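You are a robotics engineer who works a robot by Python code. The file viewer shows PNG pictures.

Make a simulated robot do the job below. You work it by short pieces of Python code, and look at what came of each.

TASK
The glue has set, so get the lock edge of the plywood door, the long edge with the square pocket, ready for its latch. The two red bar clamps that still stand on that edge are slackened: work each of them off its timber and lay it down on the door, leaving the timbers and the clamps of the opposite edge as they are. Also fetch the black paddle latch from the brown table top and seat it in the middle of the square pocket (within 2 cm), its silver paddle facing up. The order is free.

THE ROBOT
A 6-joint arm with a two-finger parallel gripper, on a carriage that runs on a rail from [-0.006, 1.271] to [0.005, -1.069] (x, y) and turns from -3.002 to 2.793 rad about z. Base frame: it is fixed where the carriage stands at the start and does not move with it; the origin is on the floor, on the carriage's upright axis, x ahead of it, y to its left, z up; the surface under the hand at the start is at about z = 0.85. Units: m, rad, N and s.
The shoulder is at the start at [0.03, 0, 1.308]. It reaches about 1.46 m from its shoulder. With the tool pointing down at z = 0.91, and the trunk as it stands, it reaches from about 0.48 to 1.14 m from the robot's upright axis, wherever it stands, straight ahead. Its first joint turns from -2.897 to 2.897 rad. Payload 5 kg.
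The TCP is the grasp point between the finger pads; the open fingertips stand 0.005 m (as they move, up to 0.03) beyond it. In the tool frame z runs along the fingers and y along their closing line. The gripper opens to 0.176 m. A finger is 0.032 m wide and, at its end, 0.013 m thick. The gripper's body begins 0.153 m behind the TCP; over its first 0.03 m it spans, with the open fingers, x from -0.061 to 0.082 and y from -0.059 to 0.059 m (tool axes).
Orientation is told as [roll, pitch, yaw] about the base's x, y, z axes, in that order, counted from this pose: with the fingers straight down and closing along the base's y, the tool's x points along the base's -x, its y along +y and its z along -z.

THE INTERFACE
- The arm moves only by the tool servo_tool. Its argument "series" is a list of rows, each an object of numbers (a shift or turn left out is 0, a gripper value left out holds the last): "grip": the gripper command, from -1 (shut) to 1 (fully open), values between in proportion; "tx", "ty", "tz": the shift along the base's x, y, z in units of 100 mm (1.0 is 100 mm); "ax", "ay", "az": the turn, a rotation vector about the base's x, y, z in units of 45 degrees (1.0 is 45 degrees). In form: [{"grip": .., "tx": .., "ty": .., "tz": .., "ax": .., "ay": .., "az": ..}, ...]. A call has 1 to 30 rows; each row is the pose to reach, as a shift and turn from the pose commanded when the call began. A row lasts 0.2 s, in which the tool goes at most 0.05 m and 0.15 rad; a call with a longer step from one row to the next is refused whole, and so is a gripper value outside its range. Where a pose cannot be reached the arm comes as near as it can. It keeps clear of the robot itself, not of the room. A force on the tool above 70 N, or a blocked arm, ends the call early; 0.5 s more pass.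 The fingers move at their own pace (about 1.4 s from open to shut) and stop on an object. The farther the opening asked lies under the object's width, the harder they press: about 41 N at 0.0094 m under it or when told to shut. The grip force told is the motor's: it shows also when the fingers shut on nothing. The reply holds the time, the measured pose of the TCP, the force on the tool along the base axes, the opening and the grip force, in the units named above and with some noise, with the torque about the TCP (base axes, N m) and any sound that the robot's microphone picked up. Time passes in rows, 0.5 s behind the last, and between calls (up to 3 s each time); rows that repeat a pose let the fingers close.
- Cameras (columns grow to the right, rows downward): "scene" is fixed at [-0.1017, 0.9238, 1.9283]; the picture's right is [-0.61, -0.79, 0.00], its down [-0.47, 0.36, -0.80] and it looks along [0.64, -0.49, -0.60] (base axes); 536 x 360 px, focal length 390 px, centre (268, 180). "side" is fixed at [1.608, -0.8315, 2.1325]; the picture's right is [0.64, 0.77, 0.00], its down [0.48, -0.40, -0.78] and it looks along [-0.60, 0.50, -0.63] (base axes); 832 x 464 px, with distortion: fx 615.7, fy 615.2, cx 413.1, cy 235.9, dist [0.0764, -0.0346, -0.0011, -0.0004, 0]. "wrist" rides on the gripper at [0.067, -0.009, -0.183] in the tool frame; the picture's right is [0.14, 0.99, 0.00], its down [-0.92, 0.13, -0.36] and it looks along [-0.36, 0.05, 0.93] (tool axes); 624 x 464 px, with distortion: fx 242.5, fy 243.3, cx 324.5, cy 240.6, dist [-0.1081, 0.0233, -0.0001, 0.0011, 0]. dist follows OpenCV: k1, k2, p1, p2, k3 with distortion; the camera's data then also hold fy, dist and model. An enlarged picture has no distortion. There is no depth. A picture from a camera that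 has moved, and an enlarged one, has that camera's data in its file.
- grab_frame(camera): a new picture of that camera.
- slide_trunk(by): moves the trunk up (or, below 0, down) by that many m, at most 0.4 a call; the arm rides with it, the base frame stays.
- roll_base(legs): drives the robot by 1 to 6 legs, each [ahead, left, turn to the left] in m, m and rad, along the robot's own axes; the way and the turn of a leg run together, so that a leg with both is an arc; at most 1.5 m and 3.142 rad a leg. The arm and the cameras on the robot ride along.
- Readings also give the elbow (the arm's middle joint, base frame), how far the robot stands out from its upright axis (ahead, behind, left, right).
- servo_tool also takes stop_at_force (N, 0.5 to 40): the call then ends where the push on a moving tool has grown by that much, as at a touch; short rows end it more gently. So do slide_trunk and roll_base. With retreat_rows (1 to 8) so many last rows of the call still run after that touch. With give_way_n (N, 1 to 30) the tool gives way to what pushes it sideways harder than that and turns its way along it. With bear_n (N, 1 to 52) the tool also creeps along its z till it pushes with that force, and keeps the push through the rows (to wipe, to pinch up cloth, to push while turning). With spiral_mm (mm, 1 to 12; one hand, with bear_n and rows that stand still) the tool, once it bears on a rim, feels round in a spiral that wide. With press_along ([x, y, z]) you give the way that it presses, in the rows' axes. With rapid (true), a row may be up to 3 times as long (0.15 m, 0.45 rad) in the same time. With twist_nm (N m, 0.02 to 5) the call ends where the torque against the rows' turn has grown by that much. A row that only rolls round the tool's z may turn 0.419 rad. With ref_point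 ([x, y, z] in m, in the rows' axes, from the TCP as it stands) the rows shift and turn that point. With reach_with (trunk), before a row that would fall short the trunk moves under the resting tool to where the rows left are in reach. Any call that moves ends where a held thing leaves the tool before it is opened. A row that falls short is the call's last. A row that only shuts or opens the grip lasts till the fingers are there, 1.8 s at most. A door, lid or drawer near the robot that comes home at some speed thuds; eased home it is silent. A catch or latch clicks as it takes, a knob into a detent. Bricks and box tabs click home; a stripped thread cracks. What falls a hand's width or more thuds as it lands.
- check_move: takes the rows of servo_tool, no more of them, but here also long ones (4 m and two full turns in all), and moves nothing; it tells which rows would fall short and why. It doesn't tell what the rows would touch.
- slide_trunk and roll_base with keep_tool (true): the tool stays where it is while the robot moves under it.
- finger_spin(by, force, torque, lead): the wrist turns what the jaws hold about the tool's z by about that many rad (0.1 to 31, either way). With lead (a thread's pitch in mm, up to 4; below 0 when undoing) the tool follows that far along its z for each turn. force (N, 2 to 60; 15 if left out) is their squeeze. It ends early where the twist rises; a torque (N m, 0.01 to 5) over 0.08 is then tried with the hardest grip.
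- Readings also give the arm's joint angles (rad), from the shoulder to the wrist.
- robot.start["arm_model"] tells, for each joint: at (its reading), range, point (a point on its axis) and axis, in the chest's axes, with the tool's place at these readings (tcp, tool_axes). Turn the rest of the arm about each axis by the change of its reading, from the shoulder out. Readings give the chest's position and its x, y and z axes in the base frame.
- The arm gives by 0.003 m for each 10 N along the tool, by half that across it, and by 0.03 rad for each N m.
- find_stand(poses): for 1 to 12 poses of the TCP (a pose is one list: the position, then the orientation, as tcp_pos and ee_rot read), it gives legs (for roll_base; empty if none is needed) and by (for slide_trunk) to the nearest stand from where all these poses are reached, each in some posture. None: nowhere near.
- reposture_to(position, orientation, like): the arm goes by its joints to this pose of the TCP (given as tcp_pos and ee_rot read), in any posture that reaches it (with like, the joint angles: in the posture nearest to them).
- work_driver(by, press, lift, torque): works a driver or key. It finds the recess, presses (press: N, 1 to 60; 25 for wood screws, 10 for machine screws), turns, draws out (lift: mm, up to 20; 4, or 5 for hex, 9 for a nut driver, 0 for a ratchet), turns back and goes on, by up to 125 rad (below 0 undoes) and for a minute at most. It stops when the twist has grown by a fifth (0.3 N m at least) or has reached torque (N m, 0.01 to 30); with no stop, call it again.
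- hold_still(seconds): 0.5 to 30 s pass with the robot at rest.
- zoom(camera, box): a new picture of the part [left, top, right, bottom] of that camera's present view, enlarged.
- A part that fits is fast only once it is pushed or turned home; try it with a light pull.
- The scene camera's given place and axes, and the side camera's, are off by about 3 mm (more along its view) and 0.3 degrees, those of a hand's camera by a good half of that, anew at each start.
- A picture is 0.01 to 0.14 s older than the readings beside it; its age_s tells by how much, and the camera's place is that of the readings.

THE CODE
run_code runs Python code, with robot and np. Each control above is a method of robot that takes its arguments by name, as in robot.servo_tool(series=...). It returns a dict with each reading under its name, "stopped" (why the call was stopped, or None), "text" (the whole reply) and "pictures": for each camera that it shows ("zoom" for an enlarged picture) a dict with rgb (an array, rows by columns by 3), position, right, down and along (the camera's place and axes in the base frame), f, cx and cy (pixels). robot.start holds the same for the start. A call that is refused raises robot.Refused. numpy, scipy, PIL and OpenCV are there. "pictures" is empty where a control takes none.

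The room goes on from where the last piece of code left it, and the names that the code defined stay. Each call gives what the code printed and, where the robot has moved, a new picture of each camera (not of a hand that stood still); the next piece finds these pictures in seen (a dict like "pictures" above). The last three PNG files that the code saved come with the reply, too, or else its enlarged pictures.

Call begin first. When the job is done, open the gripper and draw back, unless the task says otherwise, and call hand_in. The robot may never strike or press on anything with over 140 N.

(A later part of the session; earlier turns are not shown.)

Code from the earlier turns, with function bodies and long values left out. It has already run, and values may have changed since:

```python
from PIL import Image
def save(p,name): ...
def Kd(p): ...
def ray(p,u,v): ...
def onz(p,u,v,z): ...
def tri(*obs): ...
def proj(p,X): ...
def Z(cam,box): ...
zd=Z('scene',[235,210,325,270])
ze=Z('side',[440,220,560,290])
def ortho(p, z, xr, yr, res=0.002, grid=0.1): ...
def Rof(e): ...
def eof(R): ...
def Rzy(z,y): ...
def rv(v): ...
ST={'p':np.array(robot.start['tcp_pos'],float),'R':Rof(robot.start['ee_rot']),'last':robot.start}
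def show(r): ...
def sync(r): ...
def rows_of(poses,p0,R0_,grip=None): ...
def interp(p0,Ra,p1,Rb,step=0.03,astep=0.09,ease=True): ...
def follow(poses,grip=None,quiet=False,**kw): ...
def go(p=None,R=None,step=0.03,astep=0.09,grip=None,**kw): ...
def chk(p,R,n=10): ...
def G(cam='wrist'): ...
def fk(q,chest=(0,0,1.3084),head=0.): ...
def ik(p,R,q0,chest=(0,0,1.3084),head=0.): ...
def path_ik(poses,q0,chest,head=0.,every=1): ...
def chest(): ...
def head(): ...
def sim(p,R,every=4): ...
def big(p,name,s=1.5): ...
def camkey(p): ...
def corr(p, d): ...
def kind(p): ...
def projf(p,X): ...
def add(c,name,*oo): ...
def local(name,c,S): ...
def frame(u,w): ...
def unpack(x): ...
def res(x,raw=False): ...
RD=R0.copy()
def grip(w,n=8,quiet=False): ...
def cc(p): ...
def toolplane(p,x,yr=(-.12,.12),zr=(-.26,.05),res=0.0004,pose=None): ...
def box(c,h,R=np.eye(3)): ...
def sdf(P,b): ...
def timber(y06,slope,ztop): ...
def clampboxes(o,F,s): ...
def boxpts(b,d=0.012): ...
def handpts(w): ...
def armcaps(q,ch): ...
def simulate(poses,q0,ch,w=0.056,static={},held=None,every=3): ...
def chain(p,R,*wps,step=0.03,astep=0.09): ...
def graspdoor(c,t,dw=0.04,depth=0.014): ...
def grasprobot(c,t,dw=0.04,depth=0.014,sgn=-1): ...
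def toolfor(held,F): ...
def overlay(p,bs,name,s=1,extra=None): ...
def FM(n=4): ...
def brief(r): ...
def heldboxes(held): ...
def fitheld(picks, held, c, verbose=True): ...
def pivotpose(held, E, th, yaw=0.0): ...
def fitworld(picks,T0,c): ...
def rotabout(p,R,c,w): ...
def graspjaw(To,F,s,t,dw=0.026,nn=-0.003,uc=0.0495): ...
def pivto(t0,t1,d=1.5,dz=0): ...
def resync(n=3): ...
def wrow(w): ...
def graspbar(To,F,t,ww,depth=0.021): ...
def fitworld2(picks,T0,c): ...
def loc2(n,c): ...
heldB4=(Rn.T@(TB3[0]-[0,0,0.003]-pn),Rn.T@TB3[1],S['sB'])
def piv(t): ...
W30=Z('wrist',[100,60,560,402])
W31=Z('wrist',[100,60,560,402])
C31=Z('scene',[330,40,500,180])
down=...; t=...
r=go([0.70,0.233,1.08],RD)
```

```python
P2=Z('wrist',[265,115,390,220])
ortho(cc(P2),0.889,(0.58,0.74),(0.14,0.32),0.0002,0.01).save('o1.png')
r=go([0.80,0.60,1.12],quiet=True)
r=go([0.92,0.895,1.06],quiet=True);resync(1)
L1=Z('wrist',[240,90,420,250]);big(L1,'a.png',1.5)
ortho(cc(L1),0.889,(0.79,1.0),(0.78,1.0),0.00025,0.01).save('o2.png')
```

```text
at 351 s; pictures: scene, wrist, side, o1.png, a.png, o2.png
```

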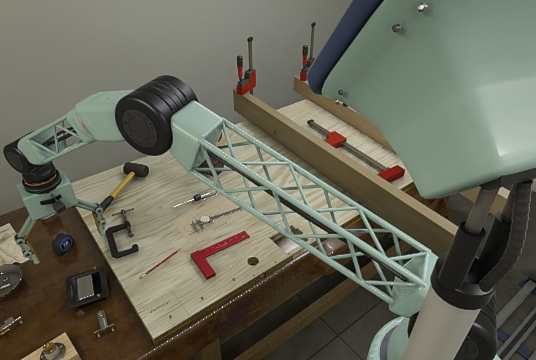

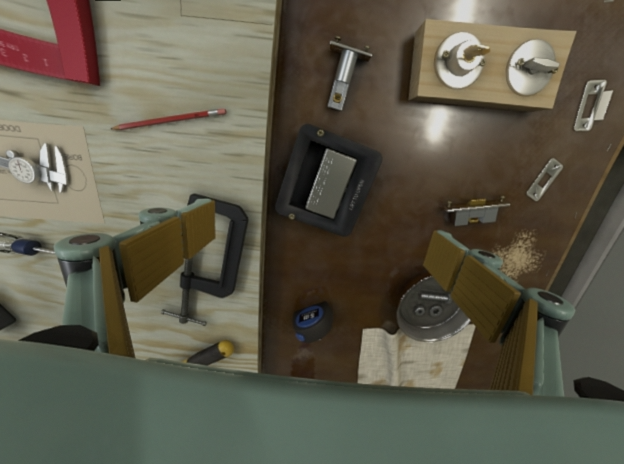

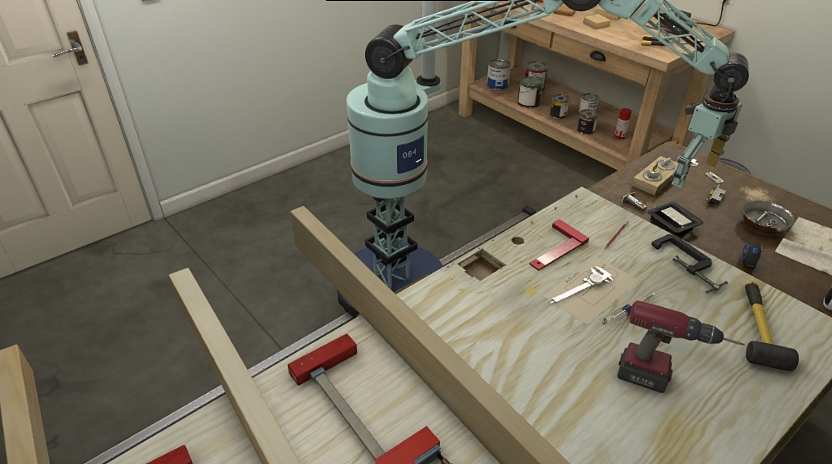

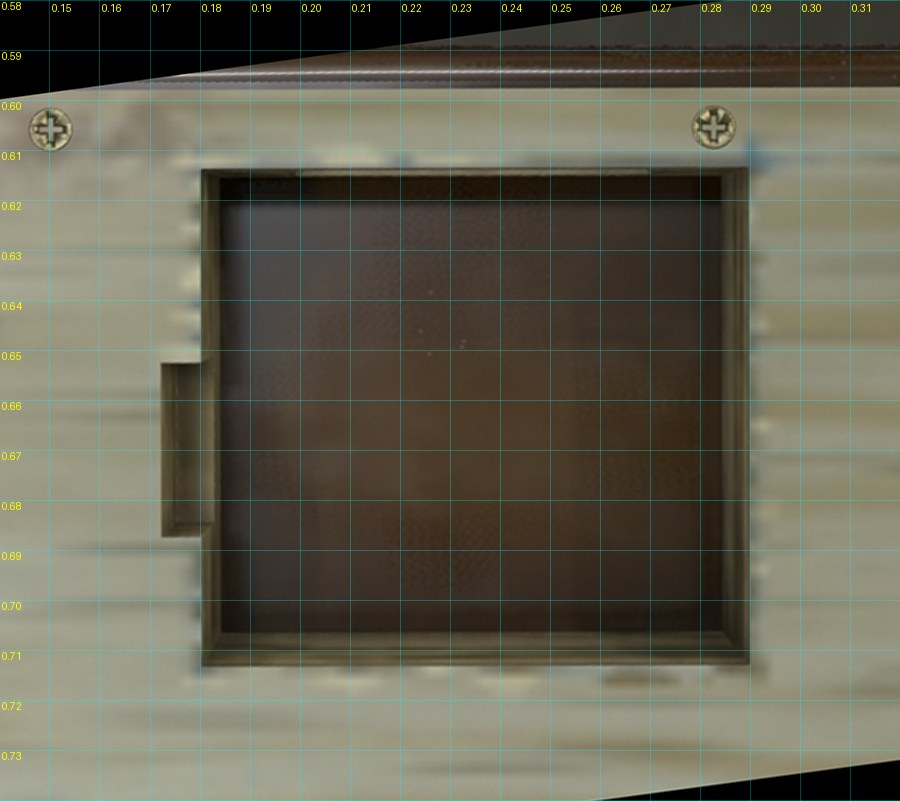

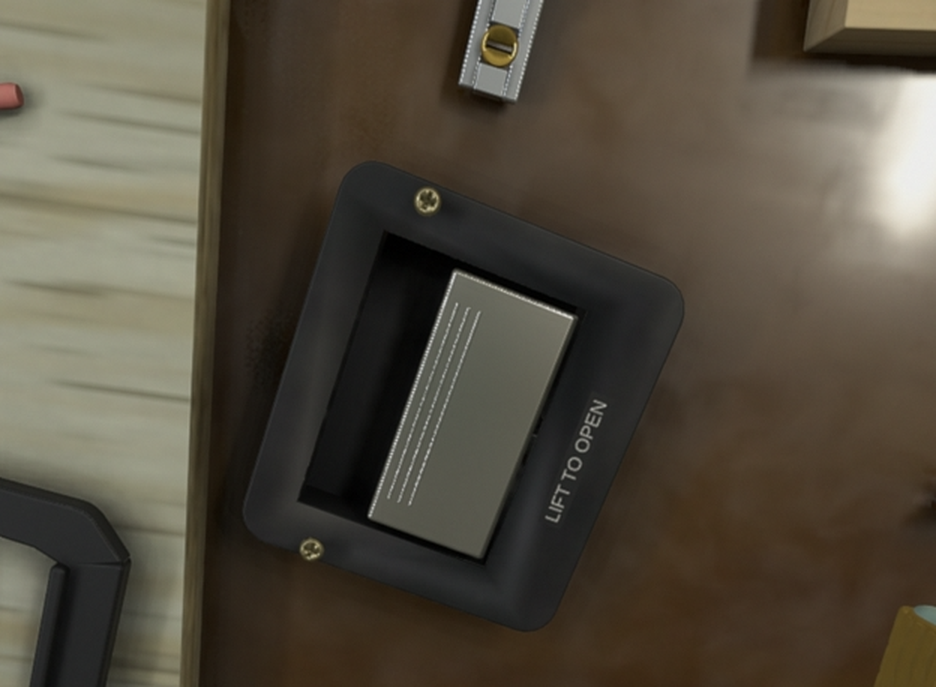

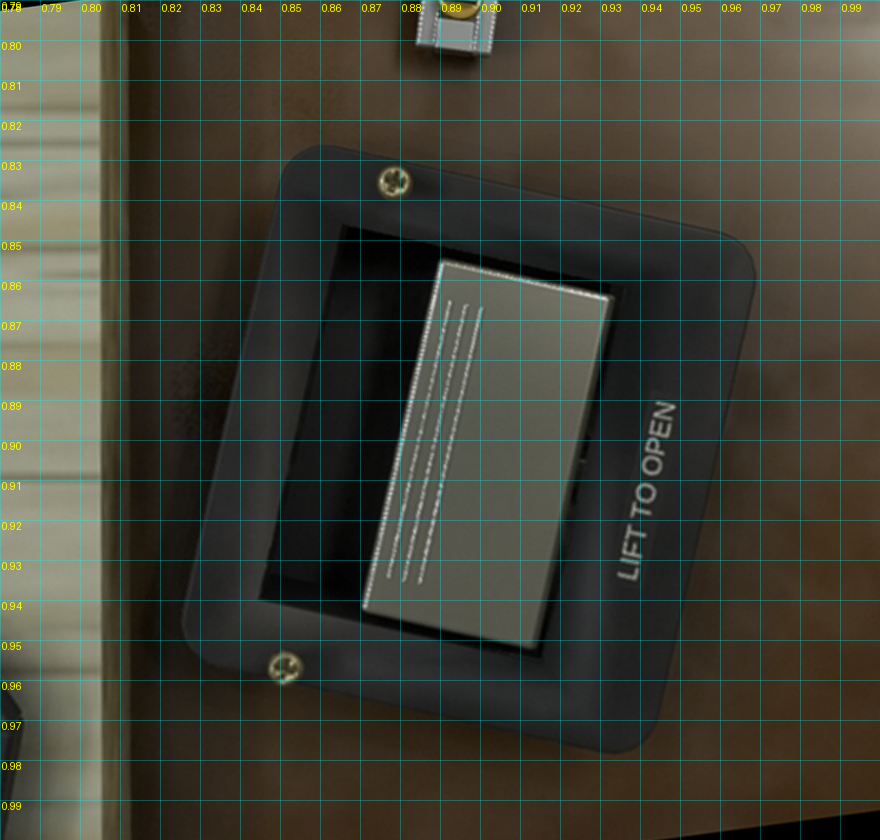

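```python
def bright(p,name,s=1.5,g=0.5):
    a=(255*(p['rgb']/255.)**g).astype(np.uint8);im=Image.fromarray(a);im.resize((int(im.width*s),int(im.height*s)),Image.LANCZOS).save(name)
Ls=Z('side',[640,192,712,242]);bright(Ls,'a.png',1.3)
Lc=Z('scene',[52,255,122,320]);bright(Lc,'b.png',2)
Rt=Rzy([0.55,0.1,-0.83],[-0.15,1,0])
chk([0.74,0.86,1.0],Rt)
r=go([0.76,0.865,1.06],Rt,quiet=True)
r=go([0.74,0.865,0.99],Rt);resync(1)
c=proj(G(),[0.9,0.895,0.875])[0];print(c)
L2=Z('wrist',[int(c[0]-75),int(c[1]-56),int(c[0]+75),int(c[1]+56)]);bright(L2,'c.png',1.7)
```

```text
every row is in reach
t 355.0 stop None p [0.7419 0.8655 0.9901] rot [ 0.012 -0.597  0.157] F [0.0, 1.4, -1.0] M [0.03, -0.05, 0.02] w 0.1761 g 0.1 q [-0.695, 0.843, 0.0, 2.03, -2.318, 0.382, 2.805]
   > joints allow a turn about the tool's z of: [0.175, -5.76]
[319.7803 236.8103]
at 355 s; pictures: scene, wrist, side, a.png, b.png, c.png
```

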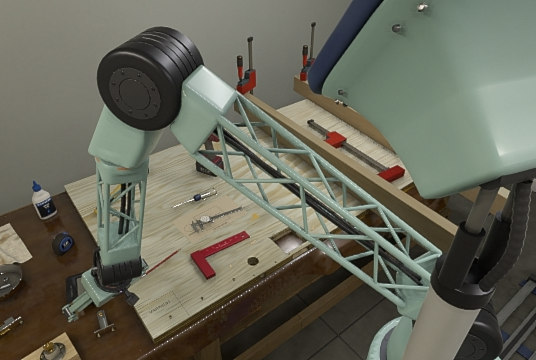

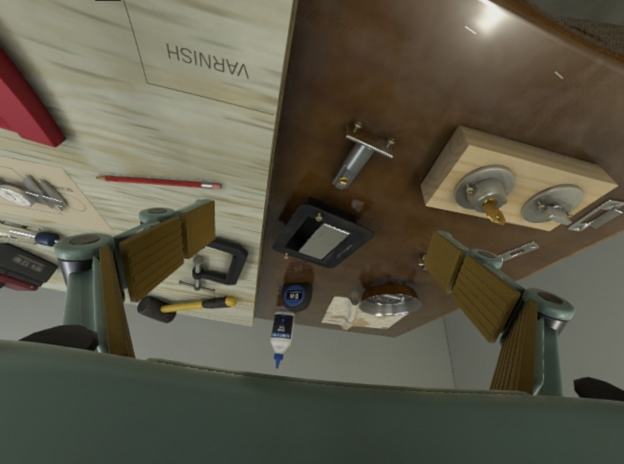

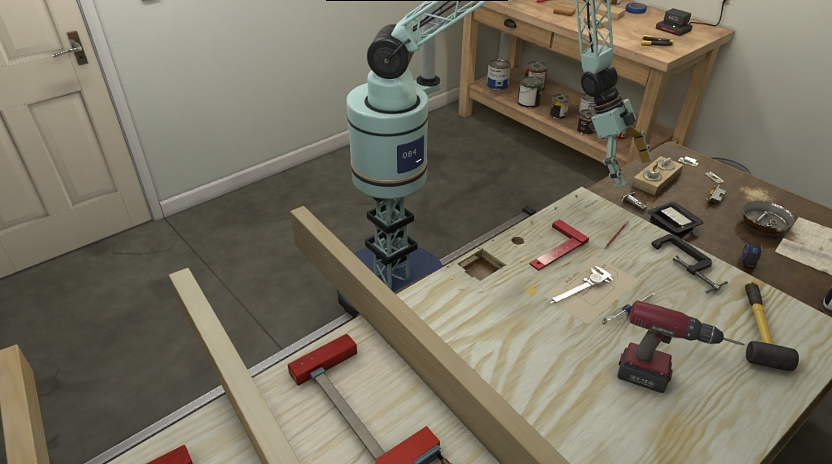

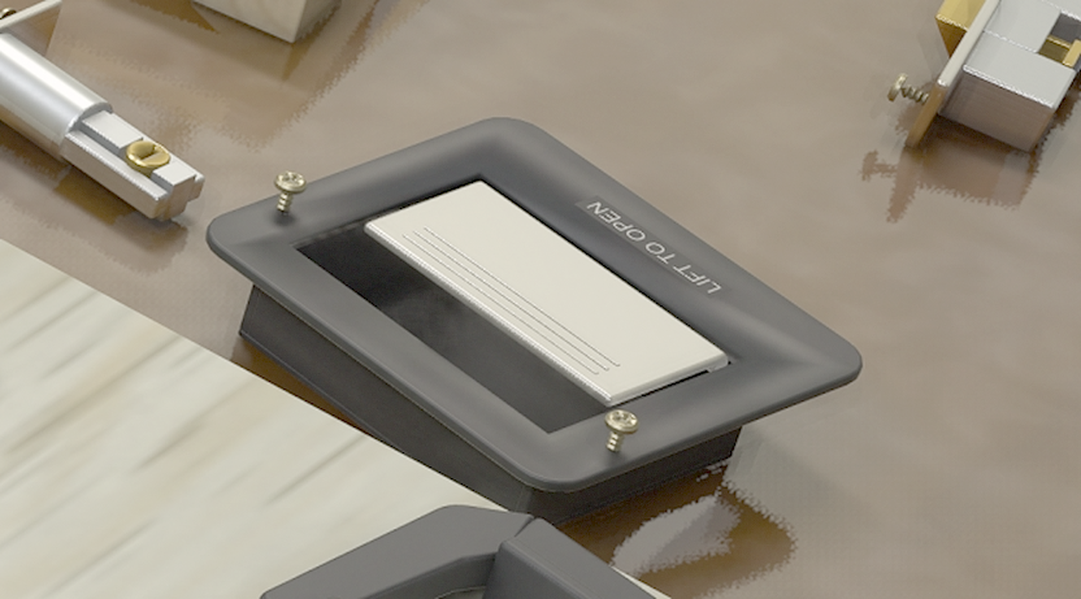

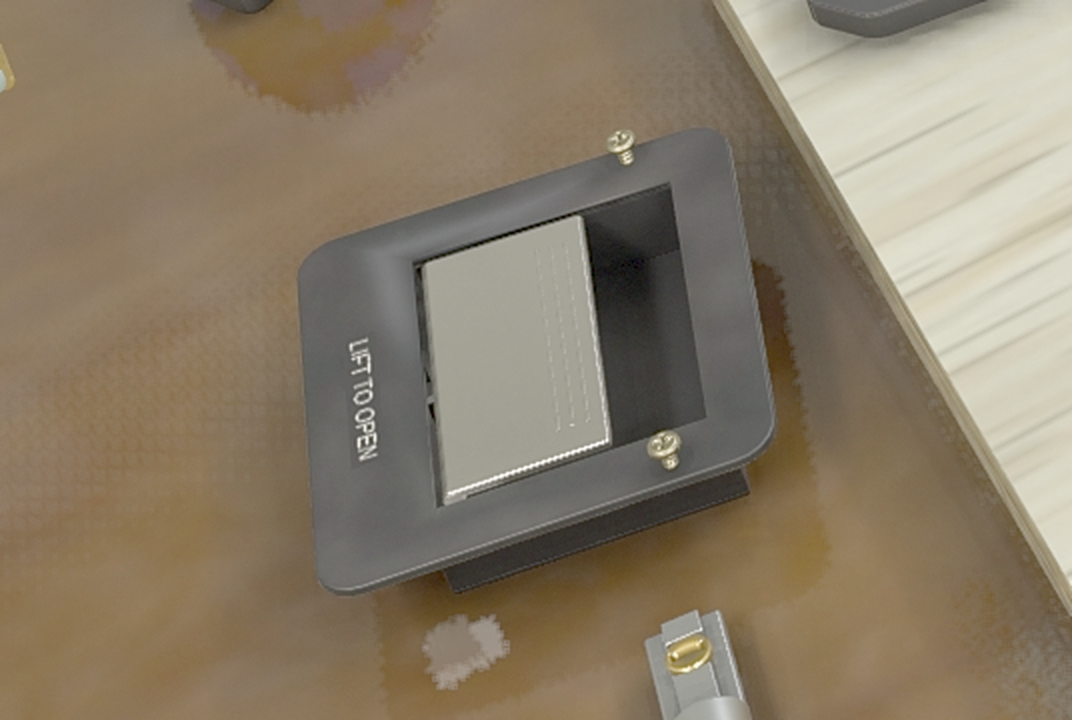

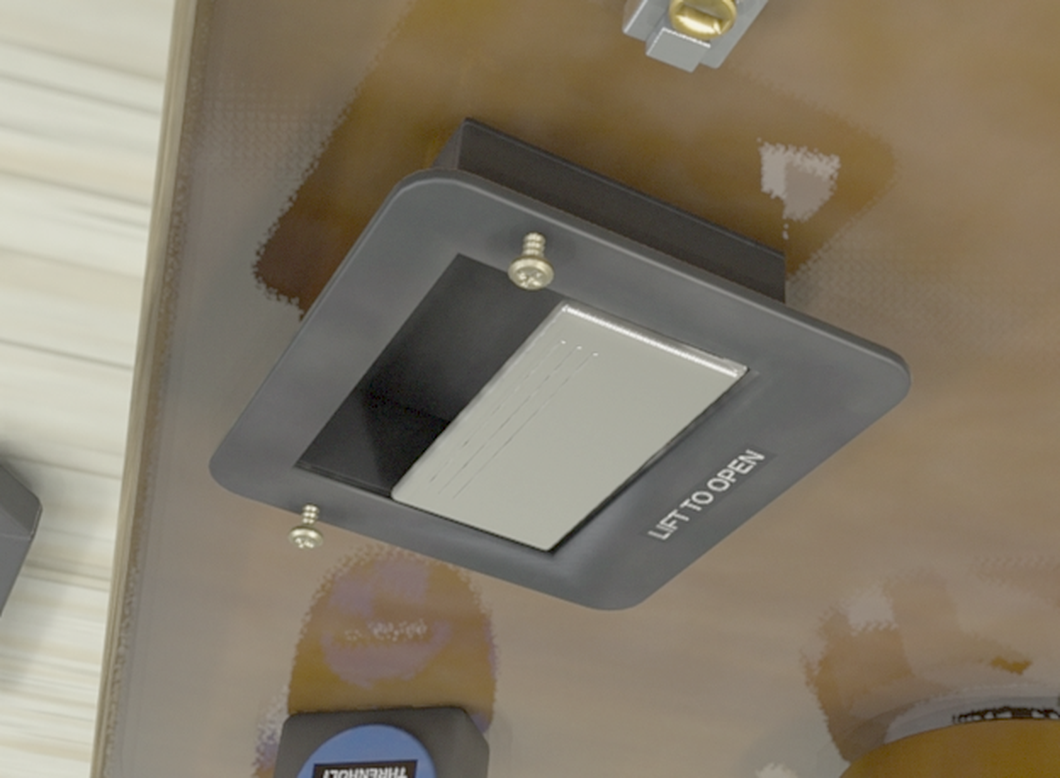

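```python
def o_(p,s,u,v): return (cc(p),(u+.5)/s-.5,(v+.5)/s-.5)
LP={'R1':[o_(L1,1.5,385,231),o_(L2,1.7,458,254),o_(Lc,2,706,417),o_(Ls,1.3,296,248)],
'R2':[o_(L1,1.5,298,501),o_(L2,1.7,295,465),o_(Lc,2,670,184),o_(Ls,1.3,548,433)],
'R3':[o_(L1,1.5,484,565),o_(L2,1.7,552,554),o_(Lc,2,414,264),o_(Ls,1.3,732,362)],
'R4':[o_(L1,1.5,582,311),o_(L2,1.7,750,368),o_(Lc,2,440,506),o_(Ls,1.3,481,175)],
'B1':[o_(L2,1.7,467,118),o_(Lc,2,749,492),o_(Ls,1.3,239,333)],
'B4':[o_(L2,1.7,785,254),o_(Lc,2,456,592)],
'S1':[o_(L1,1.5,427,200),o_(L2,1.7,530,272),o_(Lc,2,664,444),o_(Ls,1.3,289,180)],
'S2':[o_(L1,1.5,311,549),o_(L2,1.7,306,539),o_(Lc,2,621,142),o_(Ls,1.3,621,420)]}
LX={}
for k,o in LP.items():
    LX[k],e=tri(*o);print(k,LX[k],e,tri(*o[:2])[0])
zb_=LX['B1'][2]
print('B3',onz(*o_(Ls,1.3,731,459),zb_),'B4',onz(*o_(L2,1.7,785,254),zb_),onz(*o_(Lc,2,456,592),zb_),'B1 side',onz(*o_(Ls,1.3,239,333),zb_))
def ortho2(ps,z,xr,yr,res):
    ims=[np.array(ortho(cc(p),z,xr,yr,res,0.01)) for p in ps]
    return Image.fromarray((255*(np.hstack(ims)/255.)**0.55).astype(np.uint8))
ortho2([L1,L2,Ls],0.888,(0.81,0.99),(0.81,0.98),0.0003).save('o1.png')
print('pocket',tri((cc(P2),*proj(cc(P2),[0.713,0.2897,0.889])[0]),(cc(ze),456,295),(cc(zd),204,166)))
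print('pocket',tri((cc(P2),*proj(cc(P2),[0.6135,0.180,0.889])[0]),(cc(ze),135,288),(cc(zd),441,180)))
```

```text
R1 [0.8466 0.8644 0.8862] [0.0015, 0.0017, 0.0028, 0.0003] [0.8463 0.8655 0.8843]
R2 [0.9397 0.8437 0.8859] [0.0013, 0.0023, 0.0027, 0.0009] [0.9412 0.8447 0.8827]
R3 [0.9546 0.914  0.8862] [0.0015, 0.0016, 0.0027, 0.0025] [0.9558 0.9156 0.8844]
R4 [0.8616 0.9339 0.8868] [0.0012, 0.0022, 0.0022, 0.0005] [0.8623 0.9352 0.8834]
B1 [0.8403 0.8606 0.8547] [0.0023, 0.0025, 0.0006] [0.8374 0.8607 0.858 ]
B4 [0.8543 0.9388 0.8584] [0.0024, 0.0024] [0.8543 0.9388 0.8584]
S1 [0.8347 0.8772 0.8967] [0.0017, 0.0019, 0.0025, 0.0012] [0.8355 0.8785 0.8937]
S2 [0.9545 0.8507 0.8965] [0.0013, 0.0016, 0.0026, 0.0009] [0.9553 0.8518 0.8947]
B3 [0.9609 0.9145 0.8547] B4 [0.855  0.9405 0.8547] [0.8608 0.9382 0.8547] B1 side [0.8402 0.8598 0.8547]
pocket (array([0.713 , 0.2881, 0.8889]), [0.0016, 0.001, 0.001])
pocket (array([0.6136, 0.1784, 0.8878]), [0.0015, 0.0011, 0.001])
at 355 s; pictures: o1.png
```

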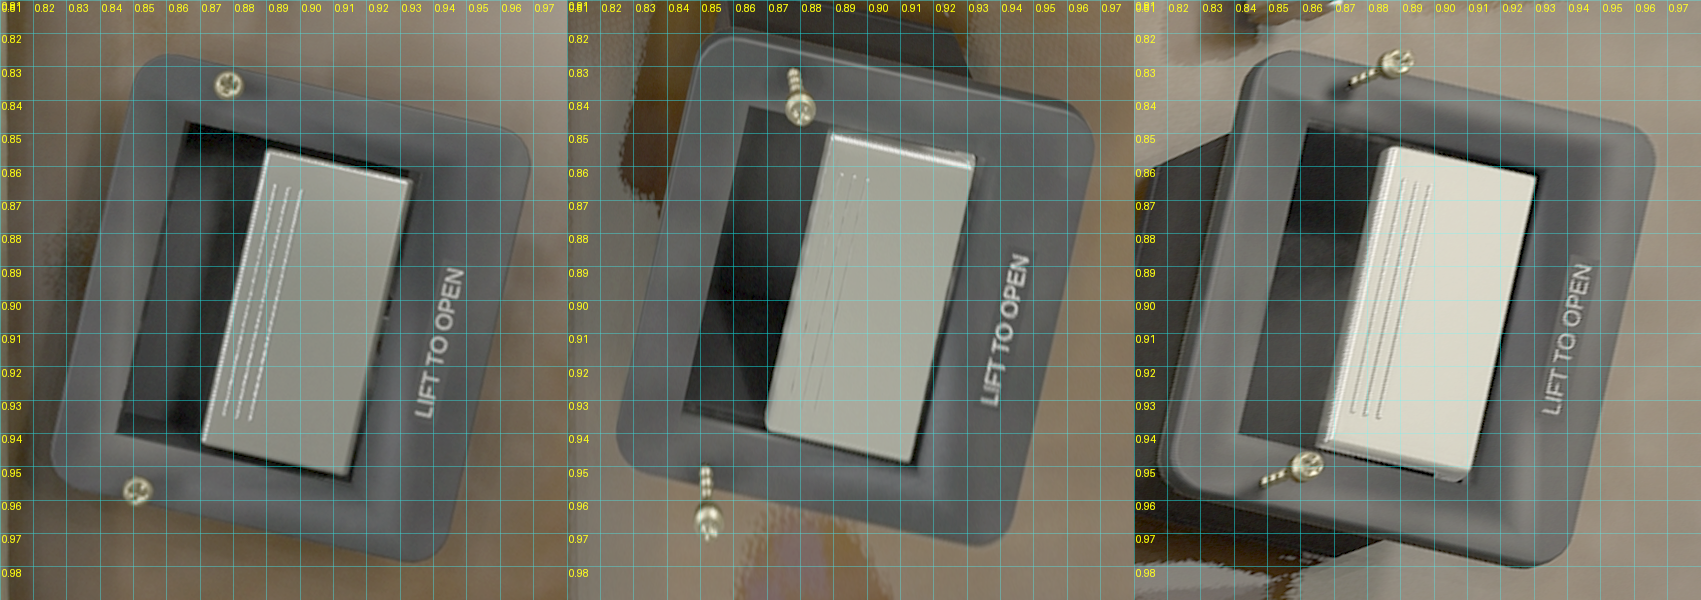

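```python
r=go([0.76,0.865,1.06],quiet=True)
r=go([0.85,0.80,1.08],RD,astep=0.05,quiet=True)
r=go([0.735,0.68,0.97],quiet=True)
r=grip(0.135,5);resync(1)
r=go([0.735,0.68,0.925],step=0.015,quiet=True)
r=go([0.735,0.68,0.895],step=0.002,stop_at_force=3)
r=robot.hold_still(seconds=1);brief(r);sync(r)
ztouch=r['tcp_pos'][2];ftouch=r['mean force'][2]
r=go(ST['p']+[0,0,0.09],step=0.025)
```

```text
t 364.4 stop None p [0.7347 0.6796 0.9708] rot [-0.001 -0.004 -0.004] F [0.9, 0.7, -0.1] M [0.01, 0.0, 0.05] w 0.1346 g 0.0 q [-0.386, 0.84, 0.0, 1.854, -0.002, 0.447, 0.382]
   > mean force: [-0.04, 0.01, -0.09]
   > joints allow a turn about the tool's z of: [2.618, -3.316]
STOP/short stopped in row 13: the force on the tool changed by as much as was asked; the commanded pose now lies on the row's line, as far along as the tool got 0.009589056262218893
t 369.8 stop stopped in row 13: the force on the tool changed by as much as was asked; the commanded pose now lies on the row's line, as far along as the tool got p [0.7343 0.6789 0.9045] rot [-0.001 -0.004 -0.004] F [0.0, -0.3, 1.7] M [0.01, 0.01, 0.01] w 0.1346 g 0.2 q [-0.386, 0.93, 0.0, 1.843, -0.003, 0.365, 0.382]
   > joints allow a turn about the tool's z of: [2.618, -3.316]
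   > stopped in row 13: the force on the tool changed by as much as was asked; the commanded pose now lies on the row's line, as far along as the tool got
p [0.7343 0.6789 0.9045] F [-0.28, -0.11, 0.39] M [0.01, 0.03, -0.01] w 0.1346 
t 372.3 stop None p [0.7347 0.6791 0.9938] rot [-0.001 -0.004 -0.004] F [-0.1, -0.6, -0.5] M [0.03, 0.0, 0.01] w 0.1346 g 0.0 q [-0.386, 0.81, 0.0, 1.854, -0.002, 0.476, 0.382]
   > joints allow a turn about the tool's z of: [2.618, -3.316]
at 372 s; pictures: scene, wrist, side
```

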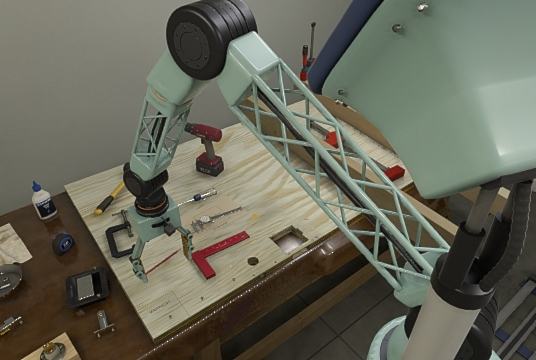

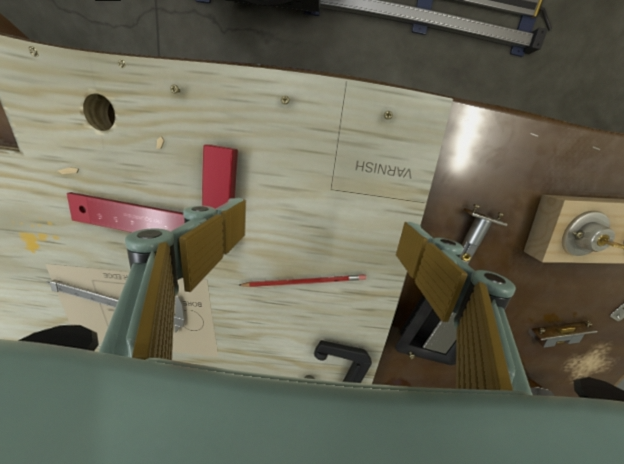

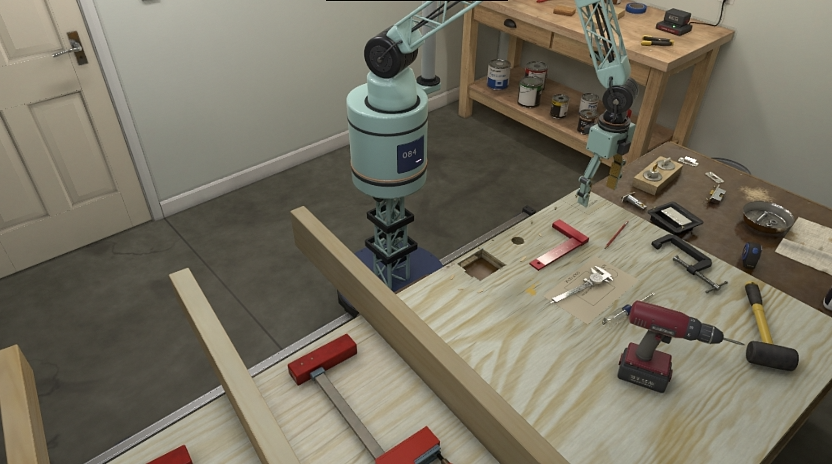

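```python
psi=np.radians(-12.3);aL=np.array([np.cos(psi),np.sin(psi),0]);bL=np.array([-np.sin(psi),np.cos(psi),0])
FL=np.stack([aL,bL,[0,0,1]],1)
rc=np.mean([LX[k] for k in('R1','R2','R3','R4')],0);rc[2]=0.886;print(rc)
def latchboxes(rc,F): return [box(rc+F@[0,0.0065,-0.0015],[0.0675,0.061,0.0015],F),box(rc+F@[0,0,-0.017],[0.052,0.04,0.014],F),box(rc,[0.048,0.036,0.0001],F)]
RL=rv([0,0,psi-np.pi/2])@RD
gL=rc+0.004*bL
r=go([0.85,0.82,1.03],rv([0,0,-0.9])@RD,quiet=True)
r=go([gL[0],gL[1],0.99],RL,quiet=True)
grip(0.154,4,quiet=True);resync(2)
r=go([gL[0],gL[1],0.935],RL,step=0.015);r=robot.hold_still(seconds=0.5);ST['last']=r
L3=Z('wrist',[180,110,470,326]);overlay(L3,latchboxes(rc,FL),'ov.png',1.8)
L4=Z('side',[630,170,730,250]);overlay(L4,latchboxes(rc,FL),'ov2.png',1.3)
```

```text
[0.9006 0.889  0.886 ]
t 382.2 stop None p [0.9014 0.8919 0.9358] rot [-0.002  0.002 -1.784] F [0.1, 0.5, 0.3] M [0.01, 0.0, -0.03] w 0.1538 g 0.2 q [-0.522, 1.148, 0.0, 1.112, 0.003, 0.881, 2.293]
   > joints allow a turn about the tool's z of: [0.698, -5.236]
at 383 s; pictures: scene, wrist, side, ov.png, ov2.png
```

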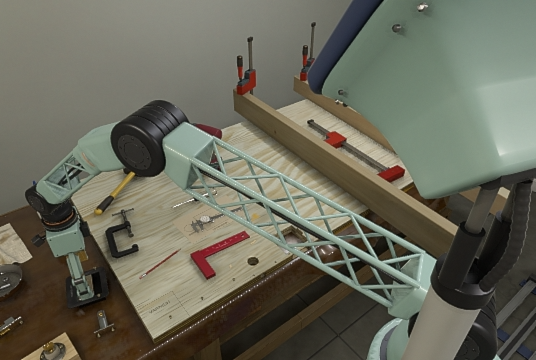

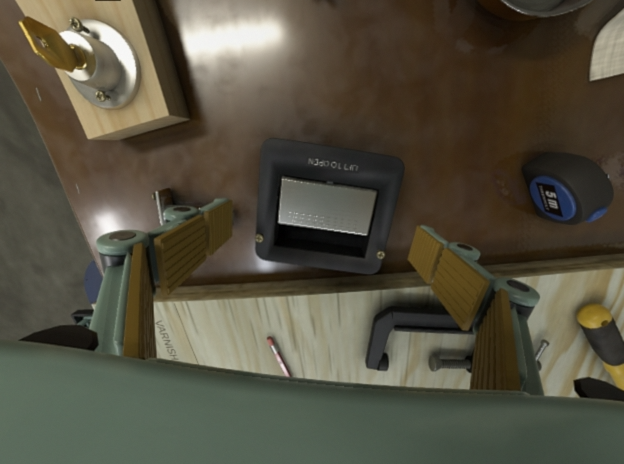

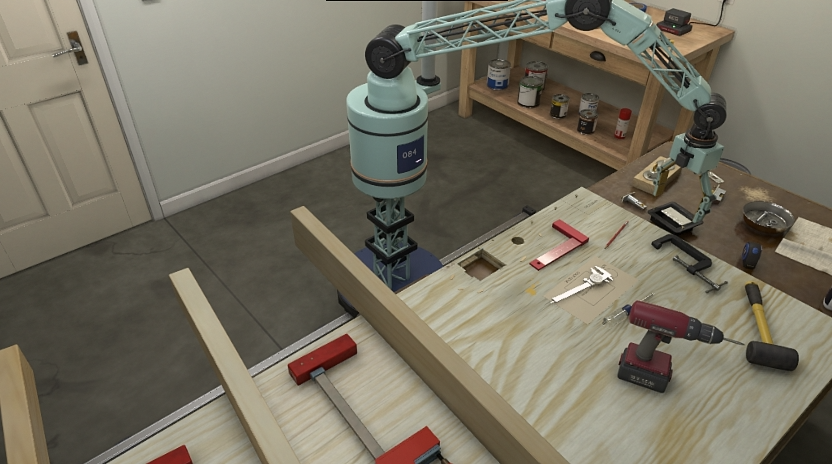

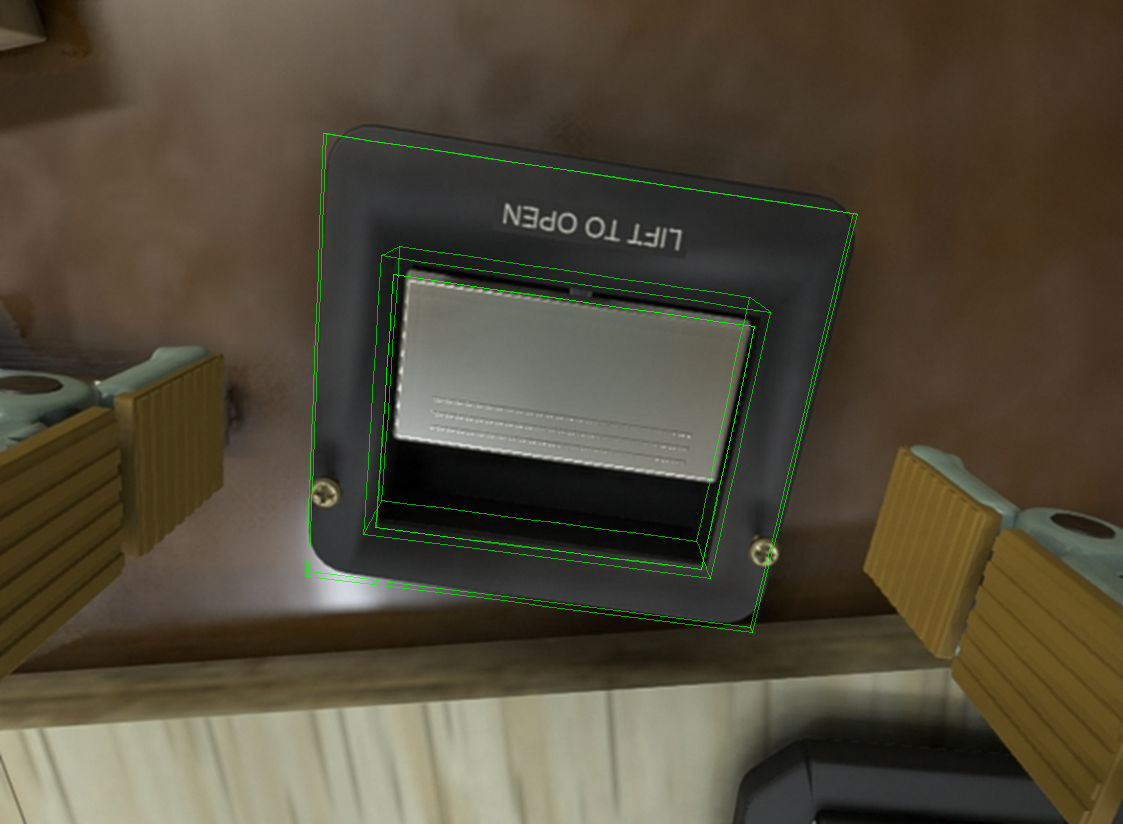

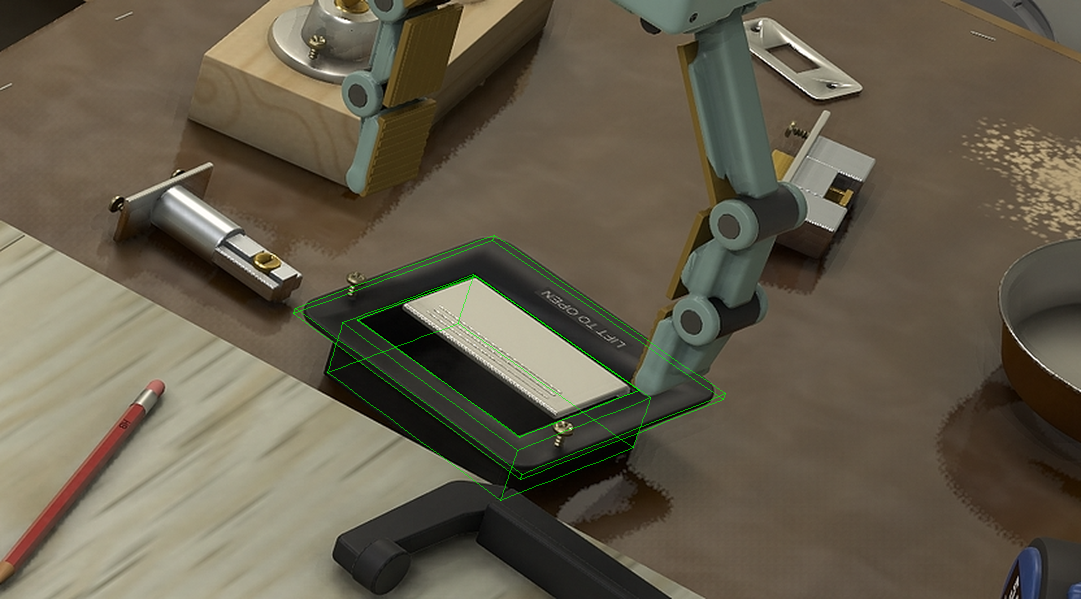

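```python
gL=gL+0.002*bL
r=go([gL[0],gL[1],0.912],step=0.012,quiet=True)
r=go([gL[0],gL[1],0.8935],step=0.004,stop_at_force=3)
if not r['stopped']:
    r=robot.servo_tool(series=[wrow(w) for w in (0.148,0.142,0.138,0.134,0.130,0.126,0.122,0.122,0.122,0.122)]);show(r);ST['last']=r
    pgL=np.array(r['tcp_pos']);RgL=Rof(r['ee_rot'])
    L5=Z('wrist',[180,110,470,326]);overlay(L5,latchboxes(rc,FL),'ov.png',1.8)
    L6=Z('side',[630,170,730,250]);bright(L6,'ov2.png',1.3,0.7)
```

```text
t 385.3 stop None p [0.903  0.8947 0.893 ] rot [-0.002  0.002 -1.784] F [0.2, -0.9, 0.4] M [0.03, 0.01, 0.03] w 0.1538 g 0.0 q [-0.524, 1.196, 0.0, 1.096, 0.003, 0.848, 2.295]
   > joints allow a turn about the tool's z of: [0.698, -5.236]
t 388.2 stop None p [0.9027 0.8946 0.8934] rot [ 0.     0.002 -1.784] F [0.0, 0.4, -0.5] M [-0.04, 0.1, 0.0] w 0.1359 g 39.7 q [-0.524, 1.196, 0.0, 1.098, 0.002, 0.846, 2.297]
   > mean force: [-0.28, -0.02, 0.81]
   > joints allow a turn about the tool's z of: [0.698, -5.236]
at 388 s; pictures: scene, wrist, side, ov.png, ov2.png
```

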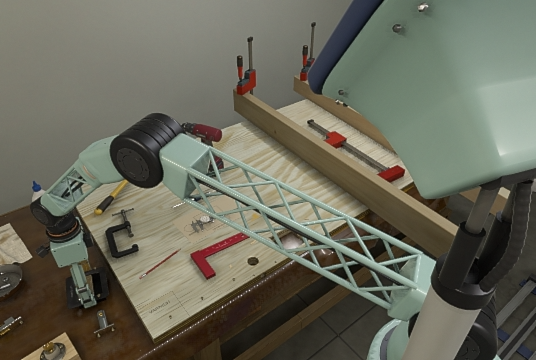

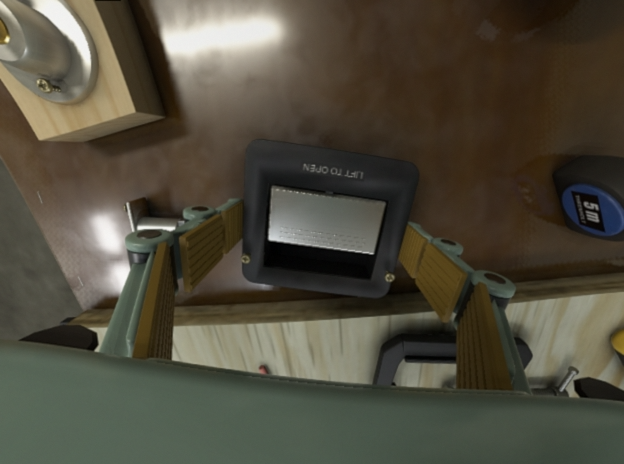

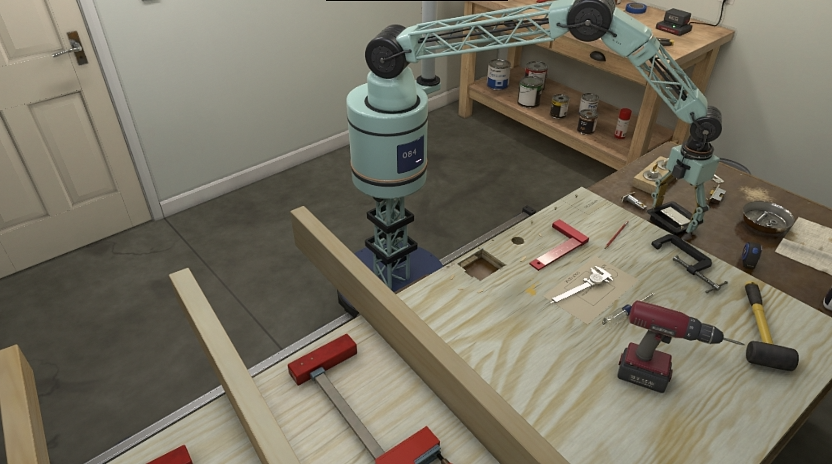

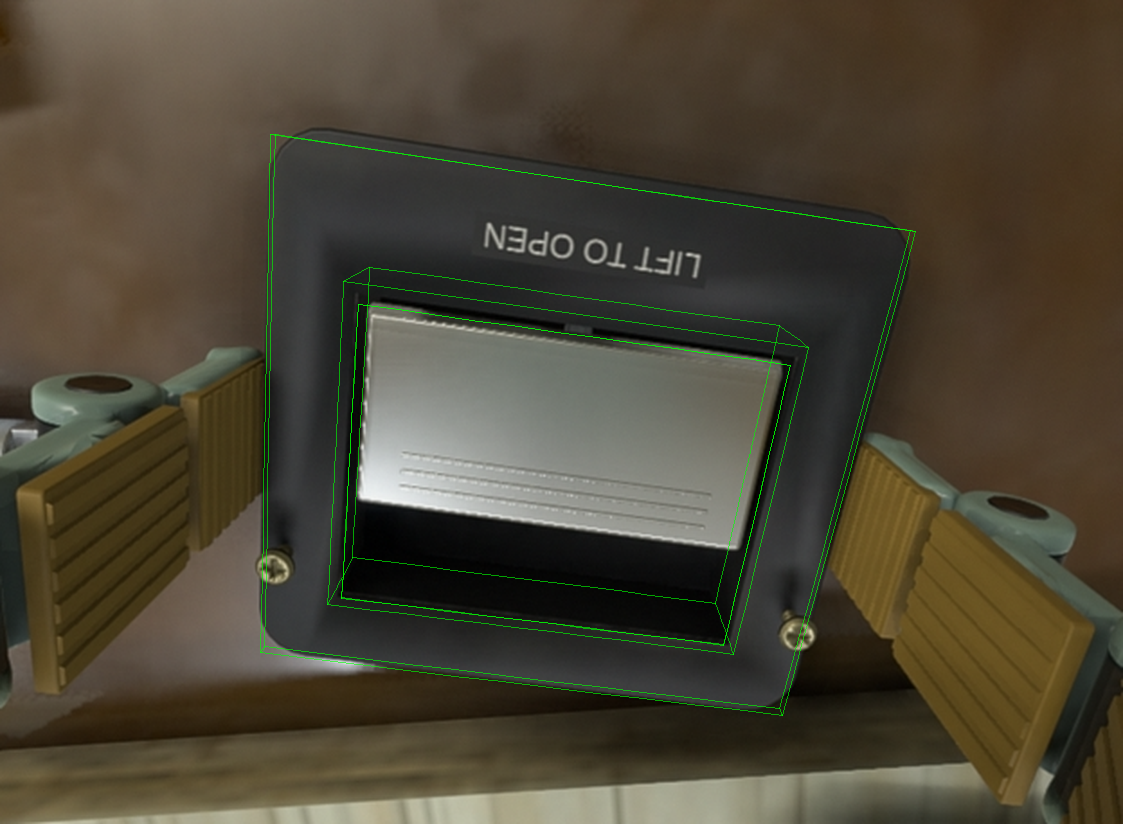

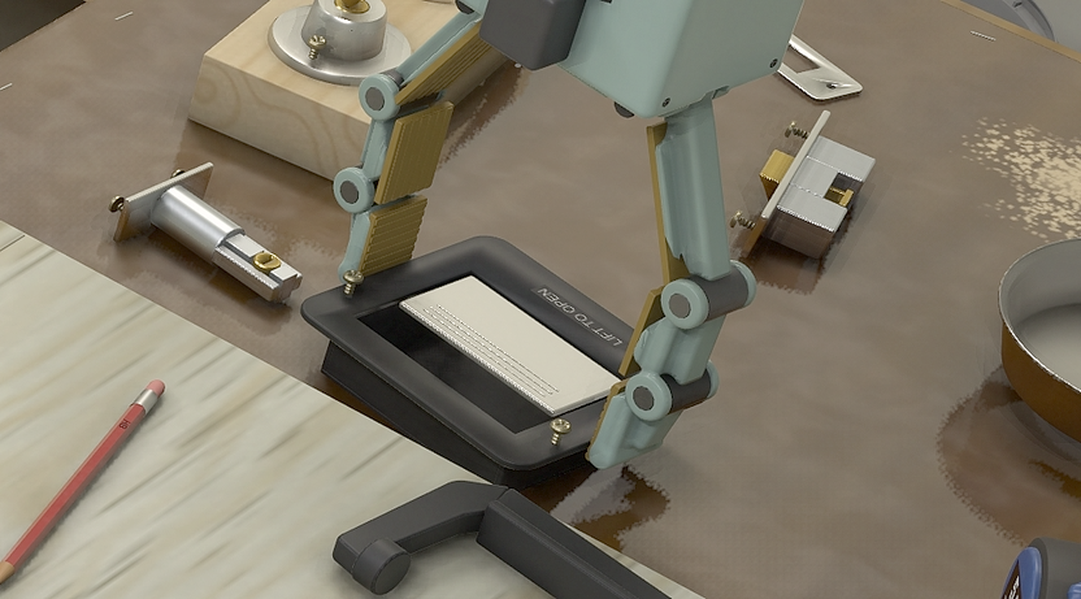

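```python
heldL=(RgL.T@(rc+0.0015*bL-pgL),RgL.T@FL)
def latchnow():
    p=np.array(ST['last']['tcp_pos']);R=Rof(ST['last']['ee_rot']);return latchboxes(p+R@heldL[0],R@heldL[1])
r=go(ST['p']+[0,0,0.02],step=0.005)
r=robot.hold_still(seconds=2);brief(r);ST['last']=r
L7=Z('wrist',[180,110,470,326]);overlay(L7,latchnow(),'ov.png',1.8)
L8=Z('side',[635,175,725,245]);overlay(L8,latchnow(),'ov2.png',1.3)
L9=Z('scene',[45,245,125,320]);overlay(L9,latchnow(),'ov3.png',2)
```

```text
t 390.0 stop None p [0.902  0.8932 0.9145] rot [-0.002  0.002 -1.784] F [0.3, 0.5, -3.3] M [-0.02, 0.0, 0.01] w 0.1359 g 38.9 q [-0.522, 1.175, 0.0, 1.103, 0.003, 0.864, 2.295]
   > joints allow a turn about the tool's z of: [0.698, -5.236]
p [0.902  0.8932 0.9148] F [0.09, 0.22, -4.14] M [0.0, 0.02, 0.01] w 0.1359
at 392 s; pictures: scene, wrist, side, ov.png, ov2.png, ov3.png
```

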